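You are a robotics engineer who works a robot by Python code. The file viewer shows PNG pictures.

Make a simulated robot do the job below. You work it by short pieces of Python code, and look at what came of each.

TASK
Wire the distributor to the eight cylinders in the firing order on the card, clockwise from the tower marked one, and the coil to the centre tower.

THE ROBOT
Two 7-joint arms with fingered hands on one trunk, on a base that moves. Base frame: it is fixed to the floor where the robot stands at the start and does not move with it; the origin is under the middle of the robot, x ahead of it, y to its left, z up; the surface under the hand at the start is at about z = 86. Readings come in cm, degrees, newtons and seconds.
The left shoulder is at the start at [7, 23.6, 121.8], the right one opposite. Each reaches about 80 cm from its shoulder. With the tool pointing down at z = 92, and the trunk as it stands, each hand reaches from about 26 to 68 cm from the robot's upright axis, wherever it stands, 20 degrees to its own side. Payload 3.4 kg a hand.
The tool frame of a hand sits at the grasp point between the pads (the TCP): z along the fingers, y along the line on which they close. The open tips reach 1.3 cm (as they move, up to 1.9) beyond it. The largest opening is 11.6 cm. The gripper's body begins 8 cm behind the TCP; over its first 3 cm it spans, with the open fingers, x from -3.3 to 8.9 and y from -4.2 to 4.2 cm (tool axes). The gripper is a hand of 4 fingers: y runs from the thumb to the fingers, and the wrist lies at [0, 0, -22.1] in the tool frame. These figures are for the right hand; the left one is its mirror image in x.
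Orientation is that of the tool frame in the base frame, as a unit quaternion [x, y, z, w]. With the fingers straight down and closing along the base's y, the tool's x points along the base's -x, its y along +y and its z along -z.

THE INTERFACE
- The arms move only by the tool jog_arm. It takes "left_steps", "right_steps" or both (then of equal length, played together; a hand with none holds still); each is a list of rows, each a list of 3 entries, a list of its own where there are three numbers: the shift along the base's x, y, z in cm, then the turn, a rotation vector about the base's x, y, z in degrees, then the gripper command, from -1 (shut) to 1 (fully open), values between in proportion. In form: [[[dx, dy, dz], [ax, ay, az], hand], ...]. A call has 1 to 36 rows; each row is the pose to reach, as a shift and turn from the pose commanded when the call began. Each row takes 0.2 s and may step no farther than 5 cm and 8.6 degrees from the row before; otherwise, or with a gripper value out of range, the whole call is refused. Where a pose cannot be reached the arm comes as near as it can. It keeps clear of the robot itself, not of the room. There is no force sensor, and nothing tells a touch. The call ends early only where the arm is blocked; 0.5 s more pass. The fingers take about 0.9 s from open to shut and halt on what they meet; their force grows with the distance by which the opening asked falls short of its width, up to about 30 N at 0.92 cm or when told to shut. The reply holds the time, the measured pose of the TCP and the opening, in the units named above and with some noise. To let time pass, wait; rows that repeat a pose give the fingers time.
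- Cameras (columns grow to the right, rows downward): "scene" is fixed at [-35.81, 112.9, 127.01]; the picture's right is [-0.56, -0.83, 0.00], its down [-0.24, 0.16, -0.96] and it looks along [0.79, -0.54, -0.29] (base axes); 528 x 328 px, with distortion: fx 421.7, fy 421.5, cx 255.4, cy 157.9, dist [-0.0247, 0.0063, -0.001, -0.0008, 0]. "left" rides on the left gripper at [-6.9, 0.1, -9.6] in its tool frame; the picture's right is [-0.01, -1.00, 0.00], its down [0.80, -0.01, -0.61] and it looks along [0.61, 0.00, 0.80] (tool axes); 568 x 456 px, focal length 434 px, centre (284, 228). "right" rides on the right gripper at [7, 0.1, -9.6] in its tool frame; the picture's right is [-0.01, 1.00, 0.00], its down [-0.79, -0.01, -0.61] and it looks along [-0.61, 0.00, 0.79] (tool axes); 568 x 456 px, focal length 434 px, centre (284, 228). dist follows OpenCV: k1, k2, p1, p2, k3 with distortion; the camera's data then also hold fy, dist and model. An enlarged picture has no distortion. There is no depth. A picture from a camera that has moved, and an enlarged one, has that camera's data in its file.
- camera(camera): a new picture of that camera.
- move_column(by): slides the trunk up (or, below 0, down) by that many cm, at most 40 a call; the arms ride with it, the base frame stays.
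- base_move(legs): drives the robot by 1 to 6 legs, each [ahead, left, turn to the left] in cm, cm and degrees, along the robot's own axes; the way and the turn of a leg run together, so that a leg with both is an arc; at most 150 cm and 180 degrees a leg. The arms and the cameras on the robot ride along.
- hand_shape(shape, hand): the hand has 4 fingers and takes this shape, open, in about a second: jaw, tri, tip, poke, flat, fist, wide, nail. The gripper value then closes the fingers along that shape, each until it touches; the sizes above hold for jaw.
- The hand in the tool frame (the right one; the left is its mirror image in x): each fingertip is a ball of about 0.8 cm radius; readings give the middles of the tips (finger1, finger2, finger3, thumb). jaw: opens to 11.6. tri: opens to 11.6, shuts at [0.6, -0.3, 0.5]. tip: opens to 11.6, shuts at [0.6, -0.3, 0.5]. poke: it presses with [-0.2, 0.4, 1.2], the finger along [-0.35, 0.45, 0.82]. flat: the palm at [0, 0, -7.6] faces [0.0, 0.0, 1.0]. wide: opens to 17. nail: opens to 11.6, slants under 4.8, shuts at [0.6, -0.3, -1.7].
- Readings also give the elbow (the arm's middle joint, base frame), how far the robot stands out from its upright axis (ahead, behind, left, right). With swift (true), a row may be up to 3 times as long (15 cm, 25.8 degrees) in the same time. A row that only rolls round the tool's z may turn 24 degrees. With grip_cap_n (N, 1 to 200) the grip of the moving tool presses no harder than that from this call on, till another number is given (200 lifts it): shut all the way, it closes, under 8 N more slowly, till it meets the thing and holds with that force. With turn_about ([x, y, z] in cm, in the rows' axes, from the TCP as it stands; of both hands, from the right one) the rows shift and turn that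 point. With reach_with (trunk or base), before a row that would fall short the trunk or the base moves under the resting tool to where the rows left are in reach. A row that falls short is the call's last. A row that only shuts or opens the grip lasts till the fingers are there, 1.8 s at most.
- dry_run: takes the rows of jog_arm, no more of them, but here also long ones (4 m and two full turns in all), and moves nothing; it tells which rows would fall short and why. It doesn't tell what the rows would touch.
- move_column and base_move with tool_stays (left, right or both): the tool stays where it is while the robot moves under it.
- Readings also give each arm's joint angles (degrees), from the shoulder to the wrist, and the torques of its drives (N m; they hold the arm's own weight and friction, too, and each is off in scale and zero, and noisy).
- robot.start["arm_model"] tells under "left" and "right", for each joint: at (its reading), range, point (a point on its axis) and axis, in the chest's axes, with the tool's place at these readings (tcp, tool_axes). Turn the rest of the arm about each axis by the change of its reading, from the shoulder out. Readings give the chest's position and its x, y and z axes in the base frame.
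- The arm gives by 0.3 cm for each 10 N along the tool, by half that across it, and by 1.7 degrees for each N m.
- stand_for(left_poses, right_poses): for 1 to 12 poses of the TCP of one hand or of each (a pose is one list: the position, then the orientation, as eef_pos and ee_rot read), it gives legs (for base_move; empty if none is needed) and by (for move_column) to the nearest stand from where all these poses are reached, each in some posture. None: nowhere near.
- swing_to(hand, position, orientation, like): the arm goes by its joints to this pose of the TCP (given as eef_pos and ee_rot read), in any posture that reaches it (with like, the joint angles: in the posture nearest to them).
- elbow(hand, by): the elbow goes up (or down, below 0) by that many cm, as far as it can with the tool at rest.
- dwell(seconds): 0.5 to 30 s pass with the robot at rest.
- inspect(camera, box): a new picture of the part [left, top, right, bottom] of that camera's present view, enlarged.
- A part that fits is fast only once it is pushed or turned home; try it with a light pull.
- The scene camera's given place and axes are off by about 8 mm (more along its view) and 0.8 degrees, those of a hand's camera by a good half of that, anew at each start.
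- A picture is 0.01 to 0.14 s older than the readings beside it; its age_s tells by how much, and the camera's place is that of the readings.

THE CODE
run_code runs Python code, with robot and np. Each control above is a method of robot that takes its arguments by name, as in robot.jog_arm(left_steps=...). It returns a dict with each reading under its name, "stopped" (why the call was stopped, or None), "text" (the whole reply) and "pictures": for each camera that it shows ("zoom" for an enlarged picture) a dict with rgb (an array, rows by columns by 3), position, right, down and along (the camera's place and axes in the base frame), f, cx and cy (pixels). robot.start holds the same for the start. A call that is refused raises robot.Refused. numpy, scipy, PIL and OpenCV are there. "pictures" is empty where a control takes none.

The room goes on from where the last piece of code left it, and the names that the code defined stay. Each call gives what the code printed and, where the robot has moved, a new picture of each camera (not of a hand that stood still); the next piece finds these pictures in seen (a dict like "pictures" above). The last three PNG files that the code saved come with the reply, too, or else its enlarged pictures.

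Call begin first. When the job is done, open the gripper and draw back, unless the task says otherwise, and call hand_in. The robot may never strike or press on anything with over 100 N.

Request:
begin()

```text
The code runs in /workdir/runs/start0.
time_s: 0.0
left_eef_pos: [37.74, 42.82, 118.21]
left_ee_rot: [0.0, 1.0, -0.001, -0.001]
left_opening: 11.59
left_shape: jaw
left_fingertips: [[-1.92, 6.58, 0.49], [1.87, 6.59, 0.44], [1.9, -6.55, 0.51], [-1.89, -6.63, 0.48]]
left_joint angles: [9.1, 115.8, 6.8, 103.4, -61.0, 98.9, -74.8]
left_joint torques: [5.71, 8.54, 5.54, -2.49, 0.06, -0.03, 0.01]
left_elbow: [7.65, 48.25, 134.58]
right_eef_pos: [47.17, -2.68, 125.32]
right_ee_rot: [0.001, 1.0, -0.001, 0.0]
right_opening: 11.62
right_shape: jaw
right_fingertips: [[1.85, 6.54, 0.51], [-1.93, 6.62, 0.41], [-1.89, -6.61, 0.51], [1.88, -6.62, 0.49]]
right_joint angles: [133.2, 9.1, -107.2, 64.8, -47.9, 100.6, 143.2]
right_joint torques: [14.44, 1.81, 2.61, -3.92, 0.06, -0.01, -0.01]
right_elbow: [27.66, -25.02, 139.86]
trunk travel left (down, up): [-72.5, 21.5]
robot x, y, heading: [0.22, -0.38, 0.1]
stands out: [52.2, 26.3, 55.3, 32.4]
chest position: [0.3, 0.2, 121.77]
chest axes: [[1.0, 0.0, -0.0023], [0.0, 1.0, -0.0015], [0.0023, 0.0015, 1.0]]
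at 0 s; pictures: scene, right, left
```

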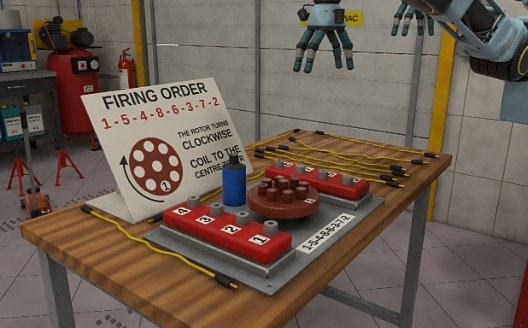

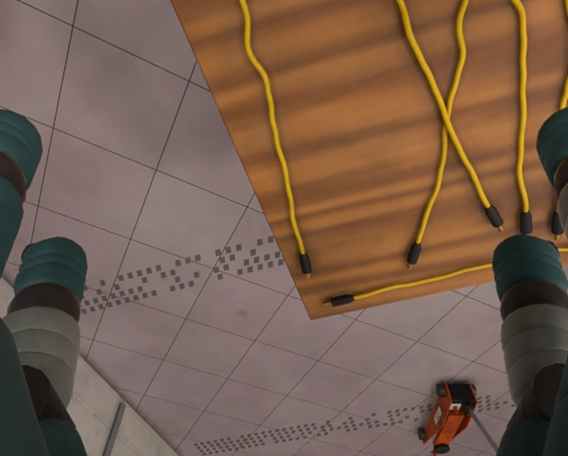

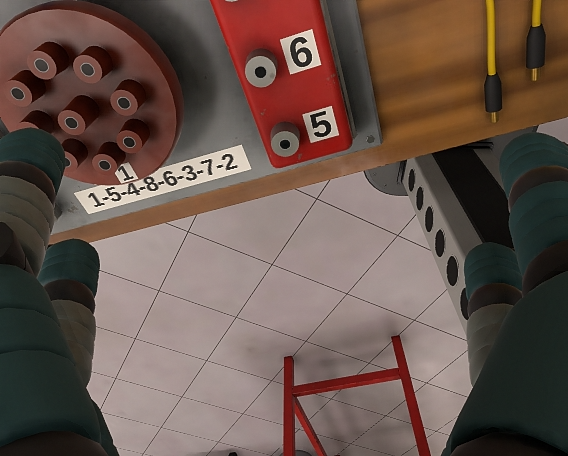

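```python
print(robot.start.keys())
for k,v in robot.start['pictures'].items():
    print(k,{a:b for a,b in v.items() if a!='rgb'})
print(robot.start['arm_model'])
r=robot.inspect(camera='scene',box=[70,70,270,240])
r=robot.inspect(camera='scene',box=[140,140,400,310])
r=robot.inspect(camera='scene',box=[240,110,460,220])
```

```text
dict_keys(['stopped', 'text', 'time_s', 'left_eef_pos', 'left_ee_rot', 'left_opening', 'left_shape', 'left_fingertips', 'left_joint angles', 'left_joint torques', 'left_elbow', 'right_eef_pos', 'right_ee_rot', 'right_opening', 'right_shape', 'right_fingertips', 'right_joint angles', 'right_joint torques', 'right_elbow', 'trunk travel left (down, up)', 'robot x, y, heading', 'stands out', 'chest position', 'chest axes', 'pictures', 'arm_model'])
scene {'position': array([-35.81, 112.9 , 127.01]), 'right': array([-0.5621, -0.827 ,  0.    ]), 'down': array([-0.2417,  0.1643, -0.9564]), 'along': array([ 0.7909, -0.5376, -0.2922]), 'f': 421.7, 'cx': 255.4, 'cy': 157.9, 'fy': 421.5, 'dist': array([-0.0247,  0.0063, -0.001 , -0.0008,  0.    ]), 'model': 'radial', 'age_s': 0.026}
right {'position': array([ 40.5 ,  -2.68, 135.02]), 'right': array([9.3e-03, 1.0e+00, 3.0e-04]), 'down': array([ 0.7958, -0.0075,  0.6055]), 'along': array([ 0.6055, -0.0054, -0.7958]), 'f': 434.1, 'cx': 284.0, 'cy': 228.0, 'age_s': 0.041}
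left {'position': array([ 44.44,  43.  , 127.76]), 'right': array([ 7.6e-03, -1.0e+00,  3.0e-04]), 'down': array([-0.7946, -0.0059,  0.6071]), 'along': array([-0.6071, -0.0048, -0.7946]), 'f': 434.1, 'cx': 284.0, 'cy': 228.0, 'age_s': 0.026}
{'left': {'at': [9.06, 115.82, 6.85, 103.42, -61.03, 98.87, -74.78], 'range': [[-66.0, 170.0], [-23.0, 147.0], [-147.0, 147.0], [2.0, 144.0], [-164.0, 164.0], [-115.0, 115.0], [-172.0, 172.0]], 'point': [[6.73, 16.74, 0.05], [6.73, 23.43, 0.06], [6.15, 30.81, 3.6], [7.58, 47.88, 12.61], [17.28, 47.84, 15.52], [36.95, 42.48, 18.76], [36.97, 42.49, 13.26]], 'axis': [[0.0, -1.0, -0.0015], [0.9872, -0.0002, 0.1598], [0.0696, -0.8995, -0.4313], [0.2605, 0.4337, -0.8626], [-0.9528, 0.2597, -0.1571], [0.2625, 0.9649, 0.0029], [-0.0036, -0.002, 1.0]], 'slides': [False, False, False, False, False, False, False], 'tcp': [37.03, 42.52, -3.38], 'tool_axes': [[-1.0, 0.0, -0.0036], [0.0, 1.0, 0.002], [0.0036, 0.002, -1.0]]}, 'right': {'at': [133.22, 9.07, -107.23, 64.82, -47.85, 100.65, 143.15], 'range': [[-66.0, 170.0], [-23.0, 147.0], [-147.0, 147.0], [2.0, 144.0], [-164.0, 164.0], [-115.0, 115.0], [-172.0, 172.0]], 'point': [[6.73, -17.1, 0.0], [6.73, -23.79, -0.01], [12.62, -25.09, 5.55], [27.26, -25.42, 18.2], [34.46, -19.34, 21.92], [46.61, -3.12, 25.81], [46.63, -3.11, 20.31]], 'axis': [[0.0, -1.0, -0.0015], [0.6864, 0.0011, -0.7272], [0.7182, -0.1586, 0.6776], [-0.6216, 0.2914, 0.7271], [0.5886, 0.7862, 0.1881], [-0.8003, 0.5996, -0.0017], [0.0034, 0.0018, -1.0]], 'slides': [False, False, False, False, False, False, False], 'tcp': [46.69, -3.08, 3.67], 'tool_axes': [[-1.0, -0.0001, -0.0034], [-0.0001, 1.0, 0.0018], [0.0034, 0.0018, -1.0]]}}
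at 0 s; pictures: 002_zoom.png, 003_zoom.png, 004_zoom.png
```

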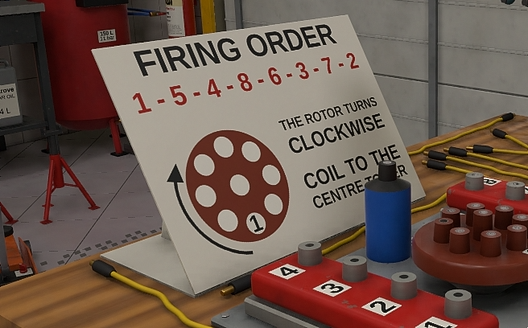

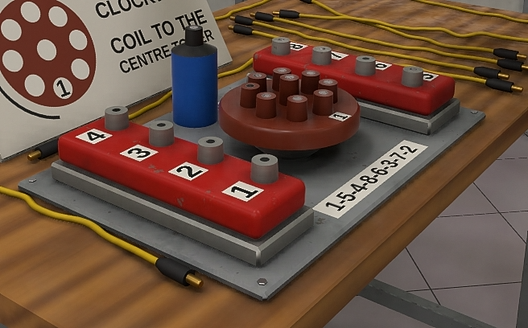

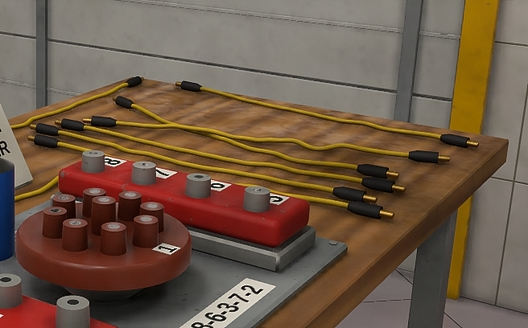

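```python
import time, cv2
from PIL import Image, ImageDraw
from scipy.spatial.transform import Rotation as Rot, Slerp
np.set_printoptions(precision=2,suppress=True,linewidth=160)
def ray(p,u,v):
    x=(u-p['cx'])/p['f']; y=(v-p['cy'])/p.get('fy',p['f'])
    if 'dist' in p and p['dist'] is not None:
        K=np.array([[p['f'],0,p['cx']],[0,p.get('fy',p['f']),p['cy']],[0,0,1]])
        x,y=cv2.undistortPoints(np.array([[[u,v]]],float),K,np.array(p['dist']))[0,0]
    d=np.array(p['along'])+x*np.array(p['right'])+y*np.array(p['down'])
    return np.array(p['position'],float),d/np.linalg.norm(d)
def onz(p,u,v,z):
    o,d=ray(p,u,v); return o+d*(z-o[2])/d[2]
def proj(p,X):
    d=np.array(X,float)-p['position']; z=d@p['along']
    x=d@p['right']/z; y=d@p['down']/z
    if 'dist' in p and p['dist'] is not None:
        k1,k2,p1,p2,k3=p['dist']; r2=x*x+y*y; s=1+k1*r2+k2*r2*r2+k3*r2**3
        x,y=x*s+2*p1*x*y+p2*(r2+2*x*x), y*s+p1*(r2+2*y*y)+2*p2*x*y
    return np.array([p['cx']+p['f']*x,p['cy']+p.get('fy',p['f'])*y])
def tri(obs):
    A=np.zeros((3,3));b=np.zeros(3);rs=[]
    for p,u,v in obs:
        o,d=ray(p,u,v);M=np.eye(3)-np.outer(d,d);A+=M;b+=M@o;rs.append((o,M))
    X=np.linalg.solve(A,b)
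    return X,[float(np.linalg.norm(M@(X-o))) for o,M in rs]
S=robot.start['pictures']
for n,(u,v) in dict(cornerNL=(85,328),cornerFL=(20,226),cornerFR=(297,129),cornerNR=(451,156)).items(): print(n,onz(S['scene'],u,v,86))
print('R corner',onz(S['right'],311,319,86), onz(S['right'],172,0,86), onz(S['right'],490,283,86))
print('L edge',onz(S['left'],50,245,86),onz(S['left'],560,118,86))
print('c5',tri([(S['left'],286,143),(S['scene'],347,189)]))
print('c6',tri([(S['left'],261,71),(S['scene'],323,184.5)]))
for uv in [(305,263),(414,254),(494,217),(526,222),(557,222),(342,300)]: print(onz(S['right'],*uv,86.6))
for uv in [(493,94),(536,47)]: print(onz(S['left'],*uv,86.6))
```

```text
cornerNL [ 19.63 104.82  86.  ]
cornerFL [ 61.86 108.68  86.  ]
cornerFR [100.28  -1.2   86.  ]
cornerNR [ 39.58 -18.68  86.  ]
R corner [97.15  1.37 86.  ] [ 48.65 -14.1   86.  ] [88.96 29.24 86.  ]
L edge [ 9.65 71.92 86.  ] [26.78 14.85 86.  ]
c5 (array([27.31, 43.29, 91.78]), [0.8477541842990829, 0.8477541842990899])
c6 (array([33.4 , 45.32, 91.29]), [0.6865388411051825, 0.6865388411051827])
[83.94  0.07 86.6 ]
[82.32 16.04 86.6 ]
[75.72 25.89 86.6 ]
[76.62 30.57 86.6 ]
[76.66 34.88 86.6 ]
[91.94  6.16 86.6 ]
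[29.43 22.69 86.6 ]
[33.78 20.1  86.6 ]
at 0 s; pictures: none, as the robot has not moved
```

```python
ST=dict(robot.start)
GR={'left':1.0,'right':1.0}
CMD={h:(np.array(ST[h+'_eef_pos'],float),Rot.from_quat(ST[h+'_ee_rot'])) for h in ('left','right')}
def upd(r):
    for k,v in r.items():
        if k!='pictures': ST[k]=v
    if r.get('stopped'): print('STOPPED:',r['stopped'])
    return r
def pose(h): return np.array(ST[h+'_eef_pos'],float),Rot.from_quat(ST[h+'_ee_rot'])
def resync(h): CMD[h]=pose(h)
def mkrows(h,wps,step=4.0,astep=7.5):
    p0,R0=CMD[h]; pc,Rc=p0,R0; rows=[]; g=GR[h]
    for w in wps:
        p,R=np.array(w[0],float),w[1]
        if len(w)>2 and w[2] is not None: g=w[2]
        dr=(R*Rc.inv()).as_rotvec()
        n=max(1,int(np.ceil(np.linalg.norm(p-pc)/step-1e-6)),int(np.ceil(np.degrees(np.linalg.norm(dr))/astep-1e-6)))
        for i in range(1,n+1):
            t=i/n
            rows.append((pc+(p-pc)*t,Rot.from_rotvec(dr*t)*Rc,g))
        pc,Rc=p,R
    return rows
def rel(h,rows):
    p0,R0=CMD[h]
    return [[[float(x) for x in (p-p0)],[float(x) for x in np.degrees((R*R0.inv()).as_rotvec())],float(g)] for p,R,g in rows]
def play(h,rows,**kw):
    r=None
    while rows:
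        ch,rows=rows[:36],rows[36:]
        r=upd(robot.jog_arm(**{h+'_steps':rel(h,ch)},**kw))
        GR[h]=ch[-1][2]
        p,R=pose(h)
        e=np.linalg.norm(p-ch[-1][0]); ea=np.degrees((R*ch[-1][1].inv()).magnitude())
        if r.get('stopped') or 'short' in r['text']:
            print('!!',h,'err',round(e,2),round(ea,1),r['text'][-400:]); resync(h); return r
        CMD[h]=(ch[-1][0],ch[-1][1])
        if e>0.5 or ea>2: print('!',h,'err',p-ch[-1][0],round(ea,1))
    return r
def go(h,p=None,R=None,g=None,step=4.0,astep=7.5,**kw):
    if p is None:p=CMD[h][0]
    if R is None:R=CMD[h][1]
    return play(h,mkrows(h,[(p,R,g)],step,astep),**kw)
def dry(h,wps):
    rows=mkrows(h,wps,step=8,astep=20)
    r=robot.dry_run(**{h+'_steps':rel(h,rows[:36])}); return r['text']
def Rzy(z,y):
    z=np.array(z,float);z/=np.linalg.norm(z);y=np.array(y,float);y=y-z*(y@z);y/=np.linalg.norm(y)
    return Rot.from_matrix(np.column_stack([np.cross(y,z),y,z]))
DOWN=Rot.from_quat([0,1,0,0])
def RZ(a): return Rot.from_euler('z',a,degrees=True)
def RY(a): return Rot.from_euler('y',a,degrees=True)
def RX(a): return Rot.from_euler('x',a,degrees=True)
def cam(c):
    r=robot.camera(camera=c); return r['pictures'][c]
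def zoom(c,box):
    r=robot.inspect(camera=c,box=[int(b) for b in box]); return r['pictures']['zoom']
def save(p,name,s=1):
    im=Image.fromarray(np.asarray(p['rgb'] if isinstance(p,dict) else p).astype(np.uint8))
    if s!=1: im=im.resize((int(im.width*s),int(im.height*s)),Image.LANCZOS)
    im.save(name)
print(dry('left',[([50,48,130],RY(-30)*DOWN)]))
print(dry('right',[([52,0,130],RY(25)*DOWN)]))
```

```text
every row is in reach
left fingertips at the last pose, as now bent (base frame): [[51.6, 54.5, 130.6], [48.3, 54.5, 128.6], [48.3, 41.3, 128.6], [51.6, 41.3, 130.5]]
right hand would fall short: row 1, 2 (row 1: joint 6 at its end (1 is at the shoulder); short by 0.8 cm and 3.0 degrees; no clear posture reaches the last pose from here; it does with the base 10.0 cm ahead and 0.0 to the left and the trunk moved by 15.0; with reach_with the robot looks for a place from which the rows are in reach)
right fingertips at the last pose, as now bent (base frame): [[50.0, 6.4, 130.4], [53.4, 6.4, 128.8], [53.5, -6.8, 128.7], [50.0, -6.8, 130.3]]
at 0 s; pictures: scene
```

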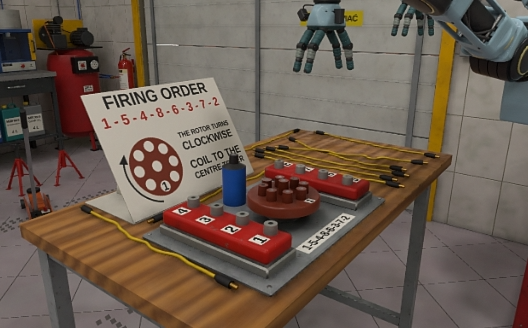

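```python
r=upd(robot.move_column(by=10)); resync('left'); resync('right')
print(pose('left')[0],pose('right')[0])
r=go('left',[46,52,130],RZ(18)*RY(-35)*DOWN)
print(r['text'])
```

```text
[ 37.59  42.9  128.08] [ 47.34  -2.61 135.29]
time_s: 4.4
left_eef_pos: [45.88, 51.81, 130.22]
left_ee_rot: [-0.146, 0.942, 0.048, 0.297]
left_opening: 11.59
left_shape: jaw
left_fingertips: [[-1.92, 6.58, 0.49], [1.87, 6.59, 0.44], [1.9, -6.55, 0.51], [-1.89, -6.63, 0.48]]
left_joint angles: [36.8, 109.3, -18.3, 105.7, -85.2, 73.1, -62.7]
left_joint torques: [4.46, 8.33, 6.21, -1.77, -0.11, -0.48, 0.07]
left_elbow: [4.44, 49.93, 139.79]
right_eef_pos: [47.25, -2.62, 135.27]
right_ee_rot: [0.001, 1.0, -0.001, 0.0]
right_opening: 11.62
right_shape: jaw
right_fingertips: [[1.85, 6.54, 0.51], [-1.93, 6.62, 0.41], [-1.89, -6.61, 0.51], [1.88, -6.62, 0.49]]
right_joint angles: [133.2, 9.0, -107.1, 64.6, -47.9, 100.9, 143.1]
right_joint torques: [14.13, 1.71, 2.48, -3.84, 0.12, -0.01, -0.02]
right_elbow: [27.76, -25.25, 149.91]
left joints allow a turn about the tool's z of: [110.0, -250.0]
trunk travel left (down, up): [-82.5, 11.5]
robot x, y, heading: [0.22, -0.38, 0.1]
stands out: [52.3, 26.3, 59.9, 32.3]
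chest position: [0.24, 0.18, 131.75]
chest axes: [[1.0, 0.0, -0.0022], [0.0, 1.0, -0.0016], [0.0022, 0.0016, 1.0]]
at 4 s; pictures: scene, right, left
```

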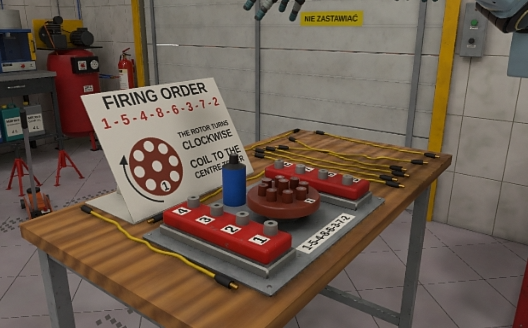

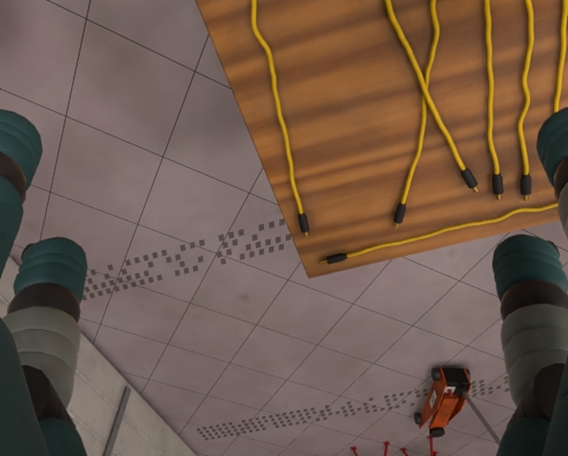

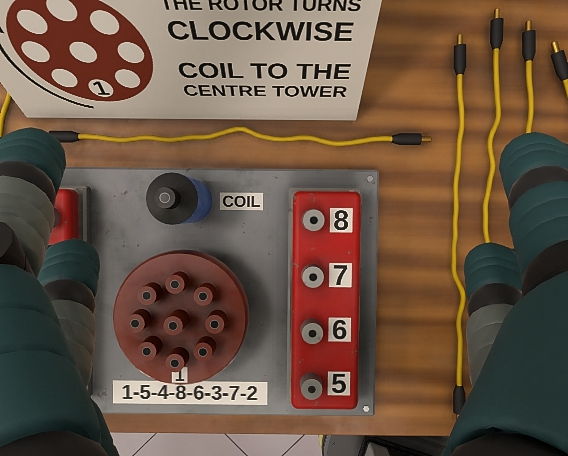

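```python
V={}
V['a']=seen['left']; V['ra']=seen['right']
go('left',[42,66,130],RZ(18)*RY(-35)*DOWN)
V['b']=cam('left'); save(V['b'],'b.png',2)
go('left',[54,25,130],RZ(18)*RY(-35)*DOWN)
V['c']=cam('left'); save(V['c'],'c.png',2)
print(ST['left_joint angles'])
```

```text
[-25.7, 138.2, 43.0, 108.5, -81.3, 68.6, -19.0]
at 9 s; pictures: scene, left, b.png, c.png
```

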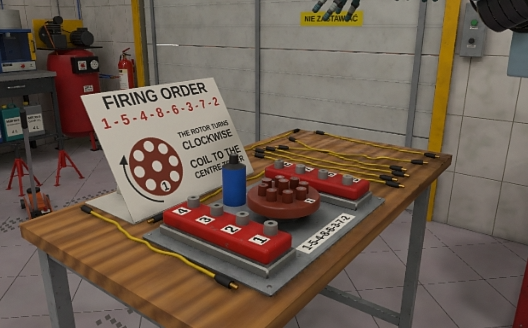

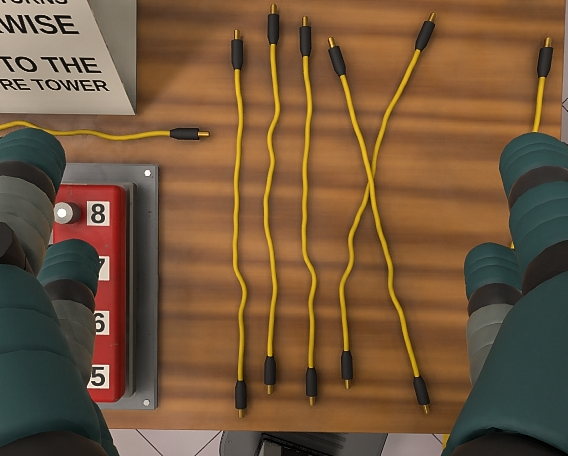

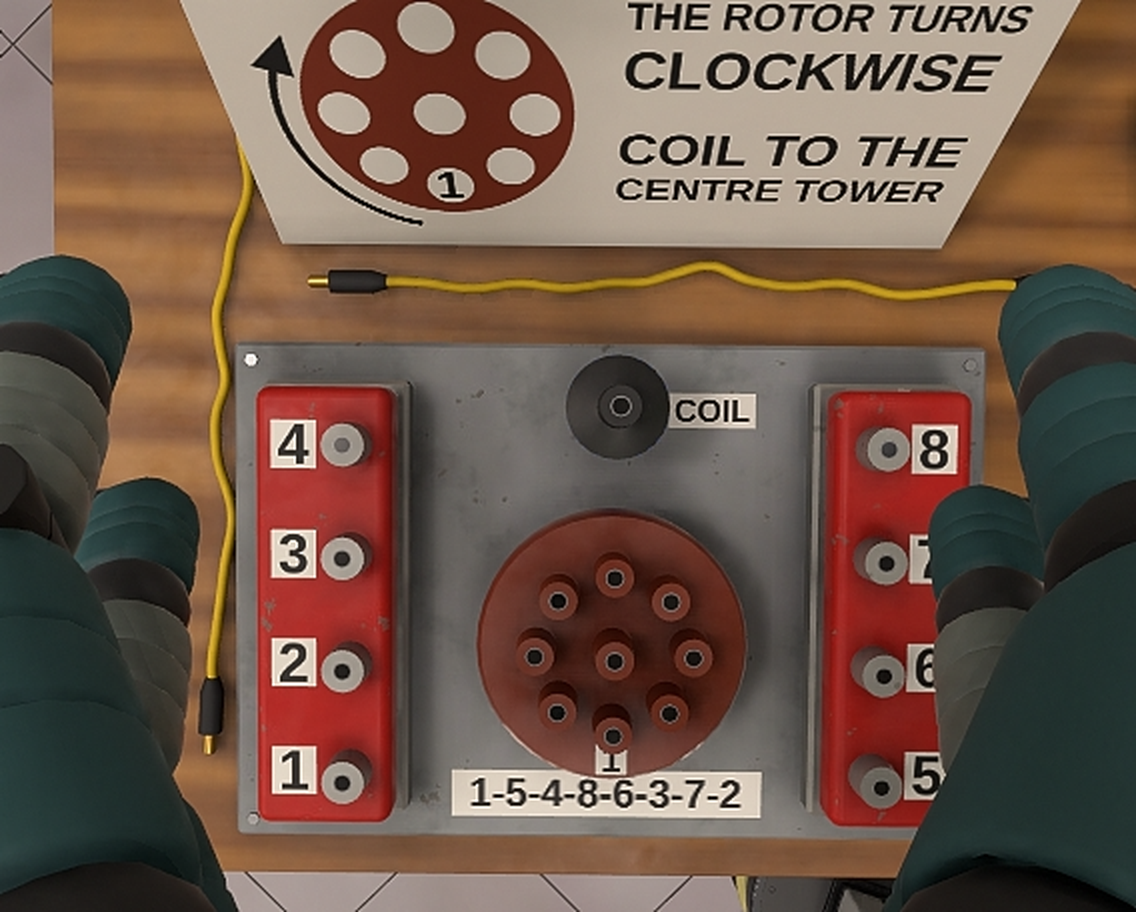

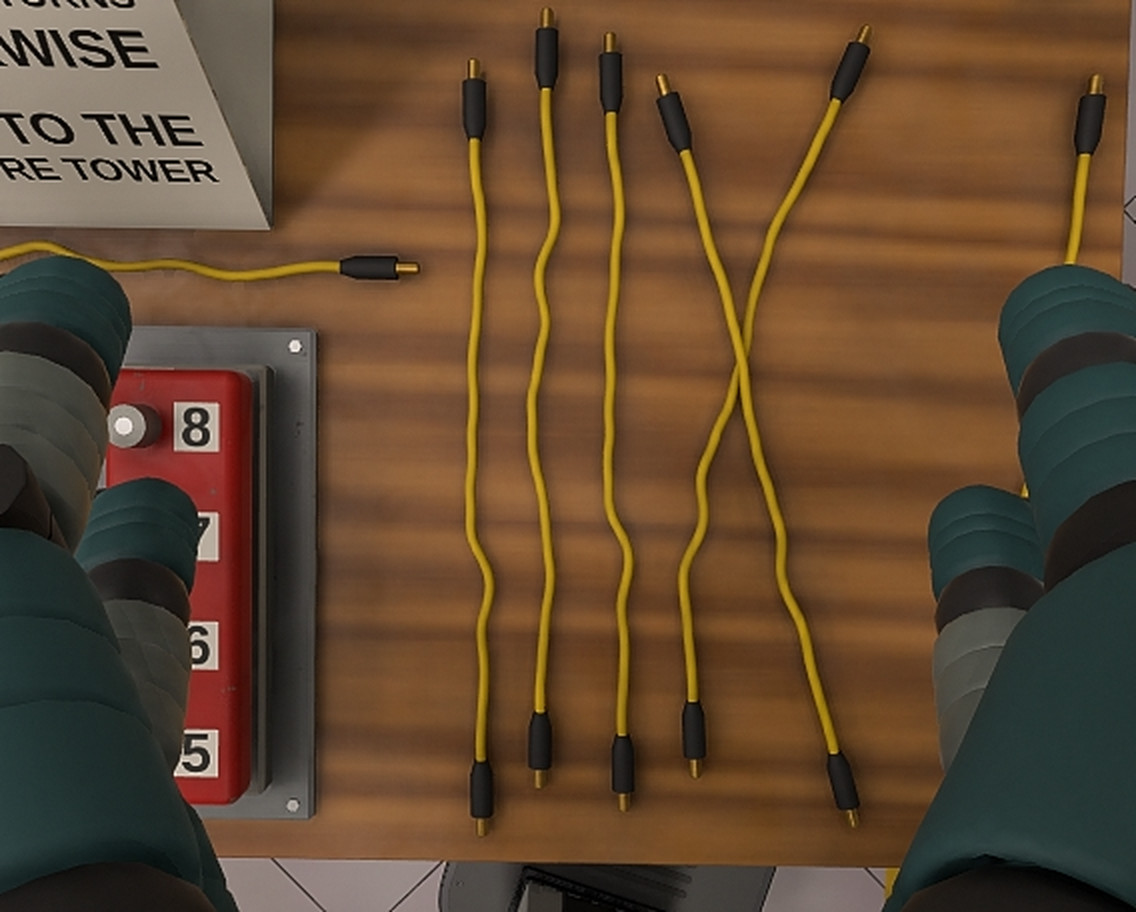

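```python
go('left',[42,50,118],RZ(18)*DOWN)
ims=[]
for sh in ['tri','tip','nail']:
    r=upd(robot.hand_shape(shape=sh,hand='left')); GR['left']=1
    print(sh,r['left_opening'],r['left_fingertips'])
    for g in [-0.4,-0.76]:
        r=go('left',g=g)
        print(g,r['left_opening'],r['left_fingertips'])
    a=cam('left')['rgb']; b=zoom('scene',[270,0,400,100])['rgb']
    ims.append(np.vstack([a,cv2.resize(b,(568,int(b.shape[0]*568/b.shape[1])))]))
save(np.hstack(ims),'shapes.png')
```

```text
tri 11.59 [[-1.92, 6.58, 0.49], [1.87, 6.59, 0.44], [1.9, -6.55, 0.51], [-1.89, -6.63, 0.48]]
-0.4 3.54 [[-1.89, 2.52, 0.43], [1.9, 2.58, 0.43], [1.87, -2.59, 0.51], [-1.97, -2.46, 0.38]]
-0.76 1.22 [[-1.93, 1.0, 0.28], [1.91, 0.86, 0.3], [1.89, -0.95, 0.21], [-1.9, -1.16, 0.29]]
tip 11.6 [[-1.89, 6.46, 0.5], [1.93, 6.38, 0.62], [1.9, -6.39, 0.61], [-1.87, -6.56, 0.54]]
-0.4 3.55 [[-1.9, 2.49, 0.45], [1.87, 2.47, 0.4], [1.9, -2.47, 0.42], [-1.85, -2.54, 0.45]]
-0.76 1.39 [[-1.95, 1.31, 0.37], [1.9, 1.33, 0.34], [1.97, -1.27, 0.39], [-1.85, -1.45, 0.45]]
nail 11.59 [[-1.87, 6.42, 0.57], [1.87, 6.38, 0.52], [1.85, -6.35, 0.52], [-1.86, -6.59, 0.5]]
-0.4 3.4 [[-1.81, 2.47, -1.7], [1.83, 2.44, -1.71], [1.8, -2.47, -1.78], [-1.9, -2.51, -1.65]]
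-0.76 1.36 [[-1.96, 1.5, -1.88], [1.84, 1.39, -1.82], [1.87, -1.35, -1.74], [-1.88, -1.41, -1.8]]
at 25 s; pictures: scene, left, shapes.png
```

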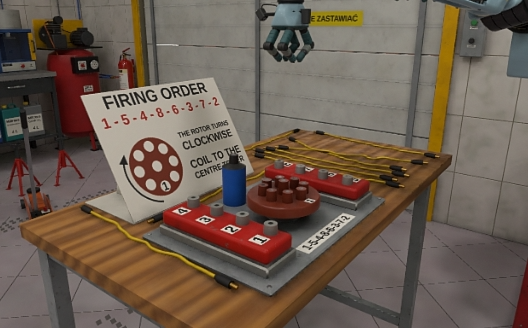

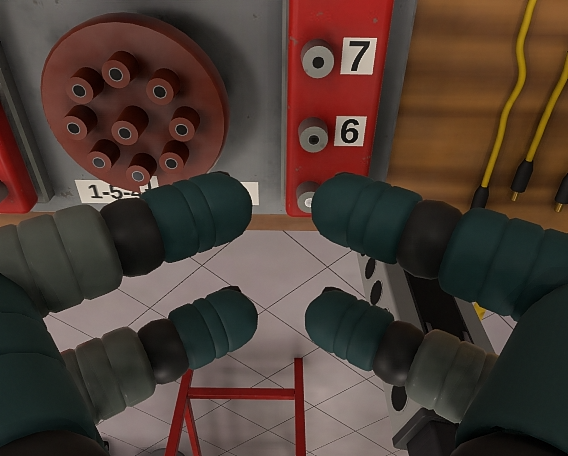

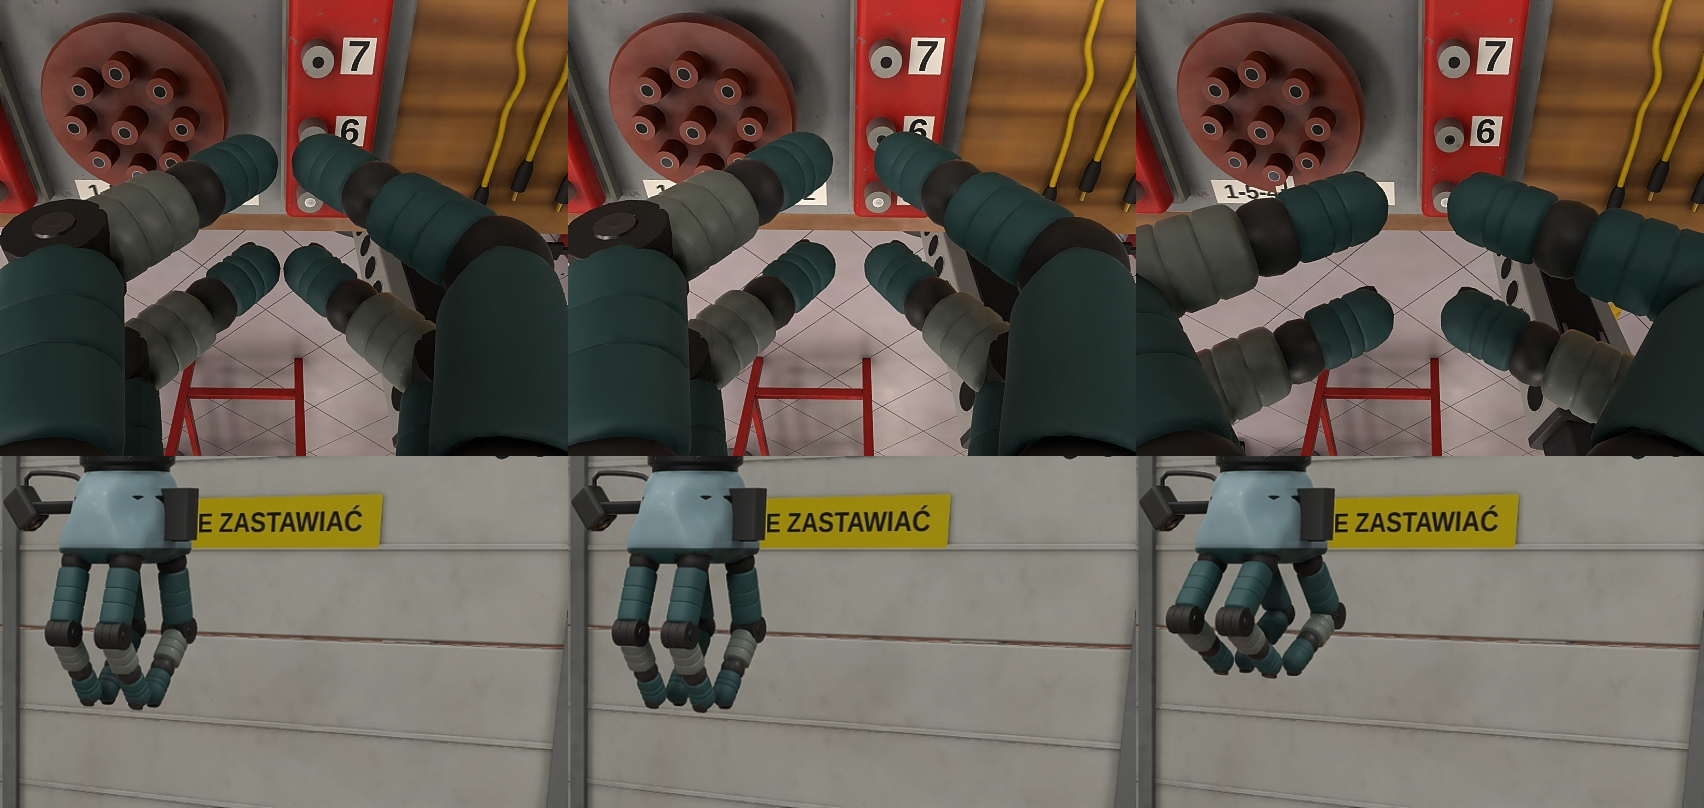

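```python
r=upd(robot.hand_shape(shape='jaw',hand='left')); GR['left']=1
pa=dict(C=(173,325),N=(175,284),NE=(203,295),E=(214,324),SE=(202,352),S=(174,363),SW=(147,351),W=(136,323),NW=(147,295),coil=(164,197),c8=(313,219),c7=(312,277),c6=(312,333),c5=(311,388))
pb=dict(C=(615,661),N=(615,578),NE=(671,602),E=(693,658),SE=(669,714),S=(613,737),SW=(557,712),W=(535,656),NW=(559,601),coil=(621,405),c8=(888,450),c7=(885,564),c6=(883,676),c5=(880,788),c4=(342,444),c3=(342,558),c2=(342,671),c1=(342,782))
SK={}
for k in pa:
    X,e=tri([(V['a'],*pa[k]),(V['b'],pb[k][0]/2-.25,pb[k][1]/2-.25)]); SK[k]=X; print(k,X,np.round(e,2))
zc=np.mean([SK[k][2] for k in ['c5','c6','c7','c8']])
for k in ['c1','c2','c3','c4']: SK[k]=onz(V['b'],pb[k][0]/2-.25,pb[k][1]/2-.25,zc); print(k,SK[k])
d=SK['c8']-SK['c5']; print(np.degrees(np.arctan2(d[1],d[0])))
print(tri([(V['a'],407,139),(V['c'],185,133.5)]),tri([(V['a'],460,58),(V['c'],237,53)]))
```

```text
C [30.16 59.45 94.82] [0.06 0.06]
N [34.35 60.78 93.9 ] [0.03 0.03]
NE [34.11 57.42 93.99] [0.09 0.09]
E [31.48 55.26 94.11] [0.03 0.03]
SE [28.1  55.56 94.23] [0.04 0.04]
S [25.93 58.14 94.28] [0.07 0.07]
SW [26.13 61.49 93.83] [0.04 0.04]
W [28.73 63.65 93.7 ] [0.04 0.04]
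NW [32.19 63.35 93.96] [0.06 0.06]
coil [43.44 63.71 98.14] [0.02 0.02]
c8 [45.96 48.38 93.12] [0.09 0.09]
c7 [39.76 46.45 93.19] [0.04 0.04]
c6 [33.65 44.42 93.08] [0.05 0.05]
c5 [27.54 42.52 93.16] [0.11 0.11]
c1 [18.17 71.84 93.14]
c2 [24.3  73.77 93.14]
c3 [30.47 75.72 93.14]
c4 [36.62 77.66 93.14]
17.65992541916548
(array([59.44, 39.84, 86.61]), [0.05678653233497789, 0.056786532334988385]) (array([71.11, 36.75, 86.55]), [0.0541301950288161, 0.05413019502880628])
at 26 s; pictures: scene, left
```

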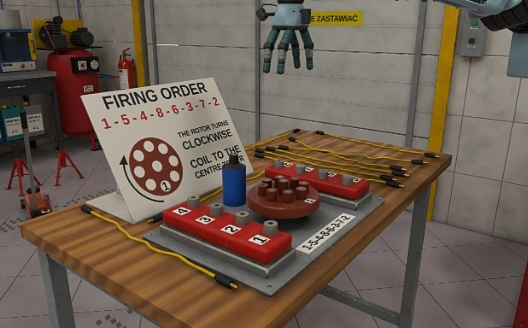

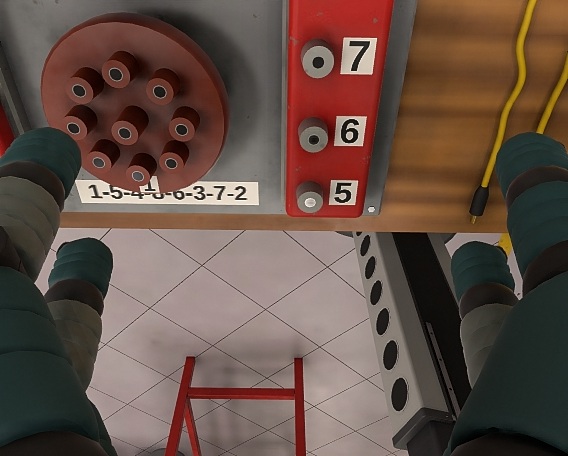

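```python
ANG=17.6; O=np.array([30.16,59.45,0]); RT=RZ(ANG)
def W(u,v,z): return O+RT.apply([u,v,z])
def Tf(X): return RT.inv().apply(np.array(X)-O)
def Wd(u,v,z): return RT.apply([u,v,z])
for k in SK: print(k,Tf(SK[k]))
print('robot',Tf([0.22,-0.38,0]))
print('corners',[Tf(x) for x in [onz(S['right'],311,319,86),onz(V['c'],560,434,86),onz(V['b'],27,100,86),onz(V['b'],200,437,86)]])
print('stand feet',Tf(onz(S['left'],290,357,0)),Tf(onz(S['left'],398,338,0)))
print('stand tri',Tf(tri([(S['left'],290,357),(seen['left'],190,358)])[0]),Tf(tri([(S['left'],398,338),(seen['left'],298,359)])[0]))
print('jack',Tf(onz(S['right'],440,400,0)),Tf(onz(S['right'],425,445,0)))
print('card',[Tf(onz(V['b'],u/2,v/2,86)) for u,v in [(283,243),(943,247)]])
print('cardtop', Tf(onz(S['scene'],80,96,112)),Tf(onz(S['scene'],213,78,112)))
print('base front',Tf(onz(V['c'],300,456,15)))
r=robot.inspect(camera='scene',box=[250,160,528,328])
```

```text
C [ 0.   -0.   94.82]
N [ 4.4  0.  93.9]
NE [ 3.15 -3.13 93.99]
E [-0.01 -4.39 94.11]
SE [-3.14 -3.08 94.23]
S [-4.43  0.03 94.28]
SW [-3.22  3.16 93.83]
W [-0.09  4.43 93.7 ]
NW [ 3.11  3.11 93.96]
coil [13.95  0.04 98.14]
c8 [ 11.72 -15.33  93.12]
c7 [  5.22 -15.3   93.19]
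c6 [ -1.22 -15.39  93.08]
c5 [ -7.62 -15.35  93.16]
c1 [-7.69 15.44 93.14]
c2 [-1.26 15.43 93.14]
c3 [ 5.21 15.41 93.14]
c4 [11.67 15.4  93.14]
robot [-46.63 -47.98   0.  ]
corners [array([ 46.29, -75.62,  86.  ]), array([-16.41, -77.14,  86.  ]), array([26.76, 35.52, 86.  ]), array([-16.92,  13.46,  86.  ])]
stand feet [-159.82   28.99    0.  ] [-160.87  -22.49    0.  ]
stand tri [-171.18   32.32   -8.54] [-178.6   -22.85  -13.66]
jack [230.86 -48.96   0.  ] [279.9  -63.28   0.  ]
card [array([24.19, 20.96, 86.  ]), array([ 24.36, -21.16,  86.  ])]
cardtop [ 47.04  18.62 112.  ] [ 48.7  -28.36 112.  ]
base front [-60.8 -46.3  15. ]
at 26 s; pictures: 035_zoom.png
```

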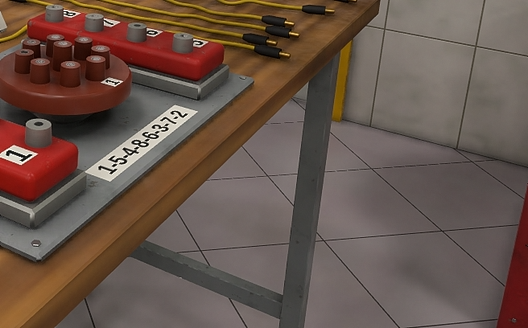

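```python
def base_to(u,v,hd=0,**kw):
    x,y,h=ST['robot x, y, heading']; P=W(u,v,0)
    d=RZ(-h).apply([P[0]-x,P[1]-y,0]); t=(ANG+hd-h+180)%360-180
    legs=[]
    if abs(t)>1.0:
        d2=RZ(-t).apply(d); legs=[[0,0,float(t)],[float(d2[0]),float(d2[1]),0]]
    else: legs=[[float(d[0]),float(d[1]),0]]
    r=upd(robot.base_move(legs=legs,**kw)); resync('left'); resync('right')
    x,y,h=ST['robot x, y, heading']; print('base',Tf([x,y,0])[:2],round(h-ANG,1)); return r
def col(by,**kw):
    r=upd(robot.move_column(by=float(by),**kw)); resync('left'); resync('right'); return r
def info(h):
    p,R=pose(h); M=(RT.inv()*R).as_matrix()
    print(h,'tcp',Tf(p),'x',M[:,0],'z',M[:,2],'open',ST[h+'_opening'],'J',ST[h+'_joint angles'],'elb',Tf(ST[h+'_elbow']),'chest z',ST['chest position'][2])
go('left',[36,40,126],DOWN)
base_to(-55,-32)
info('left');info('right')
```

```text
base [-55.14 -31.83] 0.0
left tcp [-19.28   8.22 126.08] x [-1.   -0.   -0.01] z [ 0.01 -0.   -1.  ] open 11.56 J [-2.7, 96.6, 30.3, 113.3, -72.1, 111.8, -61.1] elb [-45.02  19.18 136.09] chest z 131.66
right tcp [ -7.97 -34.16 135.39] x [-1. -0.  0.] z [-0.   -0.01 -1.  ] open 11.62 J [133.3, 8.9, -107.1, 64.5, -47.8, 101.0, 143.1] elb [-27.38 -56.99 149.75] chest z 131.66
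at 31 s; pictures: scene, right, left
```

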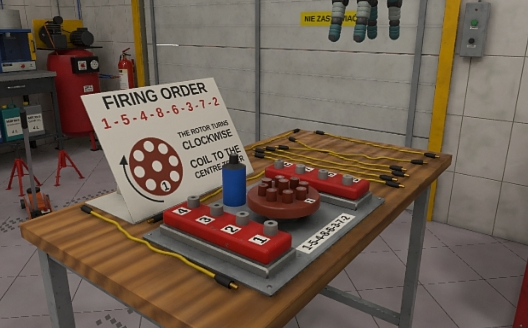

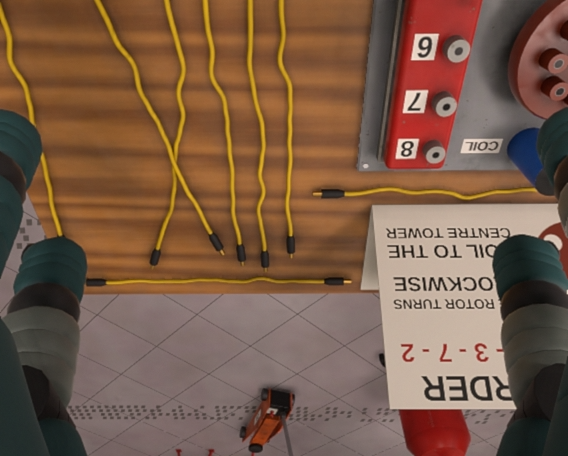

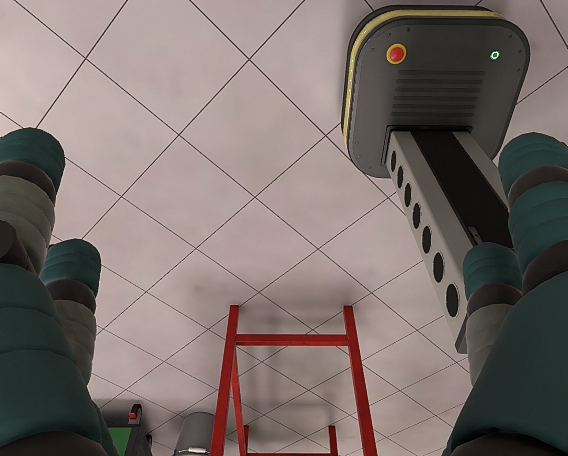

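```python
SG={'left':1,'right':-1}
def Rt(h,yaw,pitch,roll=0):
    # pitch 0: fingers down, camera on the side 'yaw' points to; pitch 90: fingers level, pointing along yaw, camera on top
    B=DOWN if h=='left' else RZ(180)*DOWN
    return RT*RZ(yaw)*RY(-pitch)*RZ(roll)*B
CAM0={'left':(np.array([-6.9,0.1,-9.6]),np.array([0.61,0,0.80])),'right':(np.array([7,0.1,-9.6]),np.array([-0.61,0,0.79]))}
def lookpose(h,X,R,dist):
    c,a=CAM0[h]; a=a/np.linalg.norm(a)
    return np.array(X)-R.apply(a)*dist-R.apply(c)
def shot(h,box=None):
    r=robot.camera(camera=h) if box is None else robot.inspect(camera=h,box=[int(b) for b in box])
    p=dict(r['pictures'][h if box is None else 'zoom']); p['hand']=h
    p['cmd']=CMD[h] if h in CMD else None
    return p,r
upd(robot.hand_shape(shape='wide',hand='left')); GR['left']=1
p,r=shot('left'); print(r.keys()); print(r['text'])
VL=[]
for yaw,pitch,X,dist in [(0,35,(0,0,94),32),(0,15,(2,-8,94),32),(40,40,(2,0,94),32),(-45,40,(2,4,94),32),(-90,40,(2,4,94),32),(-45,75,(0,4,94),32),(0,85,(0,0,94),34),(0,60,(2,-8,94),30)]:
    R=Rt('left',yaw,pitch); P=lookpose('left',W(*X),R,dist)
    print(yaw,pitch,Tf(P),dry('left',[(P,R)])[:200])
```

```text
dict_keys(['stopped', 'text', 'taken', 'pictures'])
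taken
0 35 [  1.15  -0.1  114.15] every row is in reach
left fingertips at the last pose, as now bent (base frame): [[29.5, 68.8, 116.2], [26.4, 67.9, 114.1], [32.2, 50.0, 114.1], [35.2, 51.0, 116.2]]
0 15 [  9.98  -8.1  112.54] left hand would fall short: row 5 (row 5: joint 1, 2 at its end (1 is at the shoulder); short by 2.6 cm and 1.0 degrees; another posture of the arm reaches the last pose; with reach_with the robot loo
40 40 [  1.6   -0.47 114.18] every row is in reach
left fingertips at the last pose, as now bent (base frame): [[24.5, 65.0, 116.3], [22.9, 62.5, 114.0], [38.7, 52.5, 113.9], [40.3, 55.0, 116.3]]
-45 40 [  1.5    4.36 114.18] every row is in reach
left fingertips at the last pose, as now bent (base frame): [[35.4, 71.9, 116.3], [32.8, 73.4, 114.0], [24.1, 56.7, 113.9], [26.8, 55.4, 116.3]]
-90 40 [  1.9    4.61 114.18] left hand would fall short: row 5 (row 5: joint 1, 7 at its end (1 is at the shoulder); short by 3.4 cm and 13.0 degrees; another posture of the arm reaches the last pose; with reach_with the robot lo
-45 75 [ -8.61  12.46 110.18] every row is in reach
left fingertips at the last pose, as now bent (base frame): [[22.1, 77.2, 112.3], [21.2, 77.8, 108.7], [12.5, 61.1, 108.7], [13.5, 60.7, 112.3]]
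0 85 [-16.18  -0.1  109.18] left hand would fall short: row 2, 3, 4, 5 (row 2: joint 4 at its end (1 is at the shoulder); short by 0.6 cm and 3.0 degrees; another posture of the arm reaches the last pose; with reach_with the rob
0 60 [ -4.7   -8.1  110.91] left hand would fall short: row 4 (row 4: joint 1, 5 at its end (1 is at the shoulder); short by 1.2 cm and 3.0 degrees; another posture of the arm reaches the last pose; with reach_with the robot loo
at 31 s; pictures: scene, right, left
```

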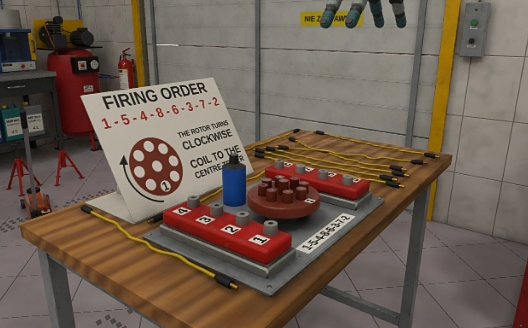

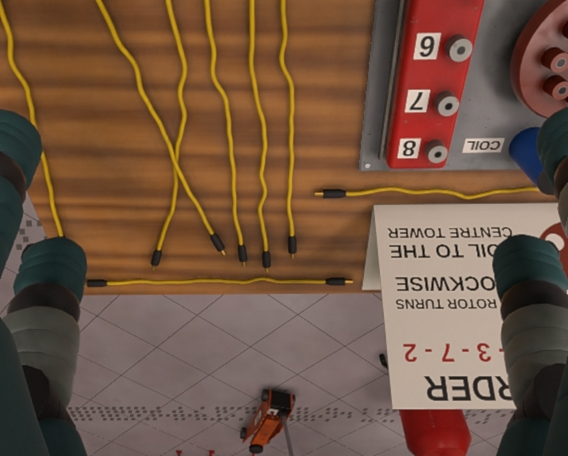

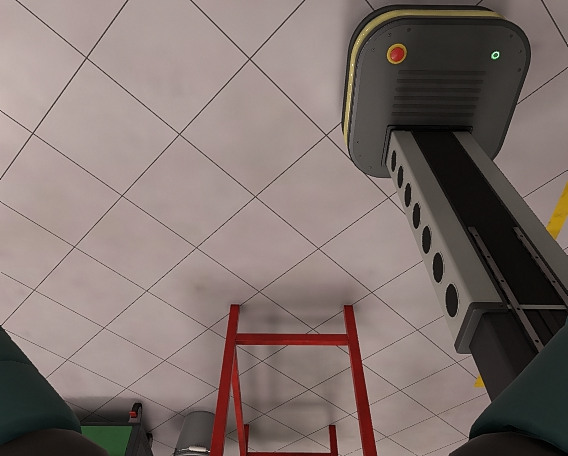

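```python
from scipy.optimize import least_squares
AM=robot.start['arm_model']
def _rod(a,t):
    K=np.array([[0,-a[2],a[1]],[a[2],0,-a[0]],[-a[1],a[0],0]]); return np.eye(3)+np.sin(t)*K+(1-np.cos(t))*K@K
_M={h:dict(at=np.array(AM[h]['at']),pt=np.array(AM[h]['point']),ax=np.array(AM[h]['axis'])/np.linalg.norm(AM[h]['axis'],axis=1)[:,None],tcp=np.array(AM[h]['tcp']),R=Rot.from_matrix(np.array(AM[h]['tool_axes']).T).as_matrix(),rg=np.array(AM[h]['range'])) for h in AM}
def fk(h,q):
    m=_M[h]; R=np.eye(3); t=np.zeros(3); pts=[];axs=[]
    for i in range(7):
        pts.append(R@m['pt'][i]+t); axs.append(R@m['ax'][i])
        Ri=_rod(m['ax'][i],np.radians(q[i]-m['at'][i])); t=t+R@(m['pt'][i]-Ri@m['pt'][i]); R=R@Ri
    return R@m['tcp']+t,R@m['R'],np.array(pts),np.array(axs)
def chest():
    return np.array(ST['chest position']),np.array(ST['chest axes']).T
def stand(u,v,z,hd=0): return W(u,v,z),(RT*RZ(hd)).as_matrix()
def ik(h,P,R,q0,ch=None,it=60,cen=0.15):
    c,A=ch if ch is not None else chest(); Pc=A.T@(np.array(P)-c); Rc=A.T@R.as_matrix(); rg=_M[h]['rg']
    q=np.array(q0,float); mid=rg.mean(1); hw=(rg[:,1]-rg[:,0])/2
    for k in range(it):
        p,Rm,pts,axs=fk(h,q)
        e=np.r_[Pc-p,20*Rot.from_matrix(Rc@Rm.T).as_rotvec()]
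        J=np.vstack([np.cross(axs,p-pts).T,20*axs.T])
        Jp=J.T@np.linalg.inv(J@J.T+1.0*np.eye(6))
        s=(q-mid)/hw; g=-cen*s**5
        dq=Jp@e+((np.eye(7)-np.linalg.pinv(J)@J)@g if k<it-8 else 0)
        n=np.abs(dq).max(); dq=dq*min(1,0.3/max(n,1e-9))
        q=np.clip(q+np.degrees(dq),rg[:,0],rg[:,1])
    p,Rm,pts,axs=fk(h,q)
    err=np.linalg.norm(np.r_[Pc-p,20*Rot.from_matrix(Rc@Rm.T).as_rotvec()])
    return q,err,np.min(np.minimum(q-rg[:,0],rg[:,1]-q)),(A@pts.T).T+c
for h in ('left','right'):
    p,Rm,pts,_=fk(h,ST[h+'_joint angles']); c,A=chest(); print(A@p+c,ST[h+'_eef_pos'],A@pts[3]+c,ST[h+'_elbow'])
def sols(h,P,R,ch,n=14,seed=0):
    rs=np.random.RandomState(seed); rg=_M[h]['rg']; out=[]
    for i in range(n):
        q0=rg[:,0]+(rg[:,1]-rg[:,0])*(0.15+0.7*rs.rand(7))
        q,e,m,pts=ik(h,P,R,q0,ch,it=70,cen=0.5)
        if e<0.2 and not any(np.abs(q-o[0]).max()<25 for o in out): out.append((q,m,pts))
    return sorted(out,key=lambda o:-o[1])
for su,sz in [(-55,125),(-62,118),(-62,128)]:
  for name,P,R in [('pick',W(-8,-31,87.3),Rt('left',0,0)),('ins',W(0,0,98),Rt('left',0,90))]:
    print(su,sz,name)
    for q,m,pts in sols('left',P,R,stand(su,-32,sz))[:3]: print('   ',q.round(0),round(m),Tf(pts[3]))
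```

```text
[  9.31  61.09 126.27] [9.55, 61.32, 126.17] [-18.65  63.87 136.23] [-18.52, 63.63, 136.45]
[ 32.88  23.97 135.39] [33.19, 24.19, 135.32] [ 21.09  -3.07 149.86] [21.1, -3.09, 149.87]
-55 125 pick
    [  76.   13. -100.   77. -101.   75.  -23.] 36 [-21.92  -5.24 117.95]
    [ 47.   8. -60.  77.  44. -98. 145.] 17 [-27.15  -7.35 107.49]
-55 125 ins
    [ -6.  56. -27. 108. 111.  35.  29.] 36 [-47.56  13.27 108.36]
    [ -15.   12.    8.  108. -127.    5. -129.] 35 [-52.52  -2.46  98.59]
    [-15.  11.   8. 108.  56.  -6.  47.] 34 [-52.5   -2.76  98.52]
-62 118 pick
    [ 84.   6. -97.  59. -91.  80. -36.] 29 [-27.97  -8.58 114.74]
    [ 74.   6. -80.  59.  72. -89. 142.] 26 [-28.73  -8.69 110.85]
-62 118 ins
    [  1.  11.   7. 105.  25. -18.  77.] 34 [-51.78  -2.73  91.42]
    [ 24.  63. -48. 105. 133.  37.  21.] 31 [-47.61  14.83 105.81]
    [  62.   68.  -94.  105.  -45.  -48. -144.] 28 [-44.1   15.82 112.03]
-62 128 pick
    [  71.   -0.  -95.   45. -100.   73.  -42.] 23 [-29.53 -11.57 118.86]
    [ 57.  -3. -64.  45.  49. -84. 132.] 20 [-31.66 -12.45 114.51]
-62 128 ins
    [  3.  33. -18.  88.  92.  17.  32.] 56 [-51.28   5.74 104.92]
    [ 0. 20. -4. 88. 66.  4. 44.] 43 [-52.31   0.7  102.34]
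    [   0.   19.   -3.   88. -120.   -4. -130.] 42 [-52.34   0.31 102.2 ]
at 31 s; pictures: none, as the robot has not moved
```

```python
def swing(h,P,R,like=None):
    kw={} if like is None else dict(like=[float(x) for x in like])
    r=upd(robot.swing_to(hand=h,position=[float(x) for x in P],orientation=[float(x) for x in R.as_quat()],**kw))
    p,Rm=pose(h)
    if np.linalg.norm(p-P)<0.4 and np.degrees((Rm*R.inv()).magnitude())<1.5: CMD[h]=(np.array(P,float),R)
    else: print('swing off',p-P); resync(h)
    return r
def ok(h,wps): return dry(h,wps).startswith('every')
VL=[]
for yaw,pitch,X,dist in [(0,35,(2,0,94),32),(40,40,(2,0,94),32),(20,20,(0,-6,94),30),(-45,40,(2,4,94),32),(-45,75,(0,4,94),32),(-20,70,(3,0,94),32),(0,40,(2,-8,94),28),(0,40,(2,8,94),28)]:
    R=Rt('left',yaw,pitch); P=lookpose('left',W(*X),R,dist)
    if ok('left',[(P,R)]):
        go('left',P,R); p,_=shot('left'); p['meas']=pose('left'); VL.append(p); info('left')
    else: print('skip',yaw,pitch)
save(np.vstack([np.hstack([p['rgb'] for p in VL[:3]]),np.hstack([p['rgb'] for p in VL[3:6]])]),'cal.png')
```

```text
left tcp [  3.21  -0.36 114.2 ] x [-0.82  0.   -0.58] z [ 0.58 -0.   -0.82] open 16.74 J [-41.3, 124.7, 30.8, 107.4, -98.2, 42.2, -38.3] elb [-34.68  13.69 142.82] chest z 131.67
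left tcp [  1.7   -0.56 114.2 ] x [-0.58 -0.5  -0.64] z [ 0.49  0.42 -0.77] open 16.73 J [-48.7, 139.2, 38.1, 108.4, -109.4, 67.6, 17.1] elb [-29.73   8.47 144.45] chest z 131.64
left tcp [  5.65  -4.18 111.31] x [-0.88 -0.32 -0.34] z [ 0.32  0.12 -0.94] open 16.73 J [-59.9, 141.3, 47.0, 86.3, -82.7, 59.6, -27.6] elb [-27.11   7.34 141.64] chest z 131.64
left tcp [  1.79   4.33 114.26] x [-0.54  0.54 -0.64] z [ 0.45 -0.46 -0.77] open 16.73 J [-50.6, 108.0, 41.2, 89.4, -50.0, 48.1, -136.7] elb [-38.62  17.34 136.17] chest z 131.48
left tcp [ -8.33  12.23 110.08] x [-0.18  0.18 -0.97] z [ 0.68 -0.68 -0.26] open 16.73 J [-24.4, 54.5, 30.9, 88.0, -48.6, 64.9, -172.4] elb [-51.66  15.15 117.28] chest z 131.63
left tcp [ -6.8    3.5  111.21] x [-0.32  0.12 -0.94] z [ 0.89 -0.32 -0.34] open 16.73 J [-48.8, 56.6, 34.5, 127.1, -104.4, 18.8, -105.1] elb [-56.56  15.73 120.87] chest z 131.8
left tcp [  1.65  -8.39 110.23] x [-0.77 -0.   -0.64] z [ 0.64  0.   -0.77] open 16.73 J [32.0, 42.2, -29.2, 116.5, -149.3, 86.0, -51.2] elb [-34.82   9.23 115.32] chest z 131.73
left tcp [  1.65   7.79 110.21] x [-0.77 -0.   -0.64] z [ 0.64 -0.   -0.77] open 16.73 J [17.4, 61.4, -9.2, 107.8, -128.0, 69.5, -68.5] elb [-41.29  15.94 119.55] chest z 131.57
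at 46 s; pictures: scene, left, cal.png
```

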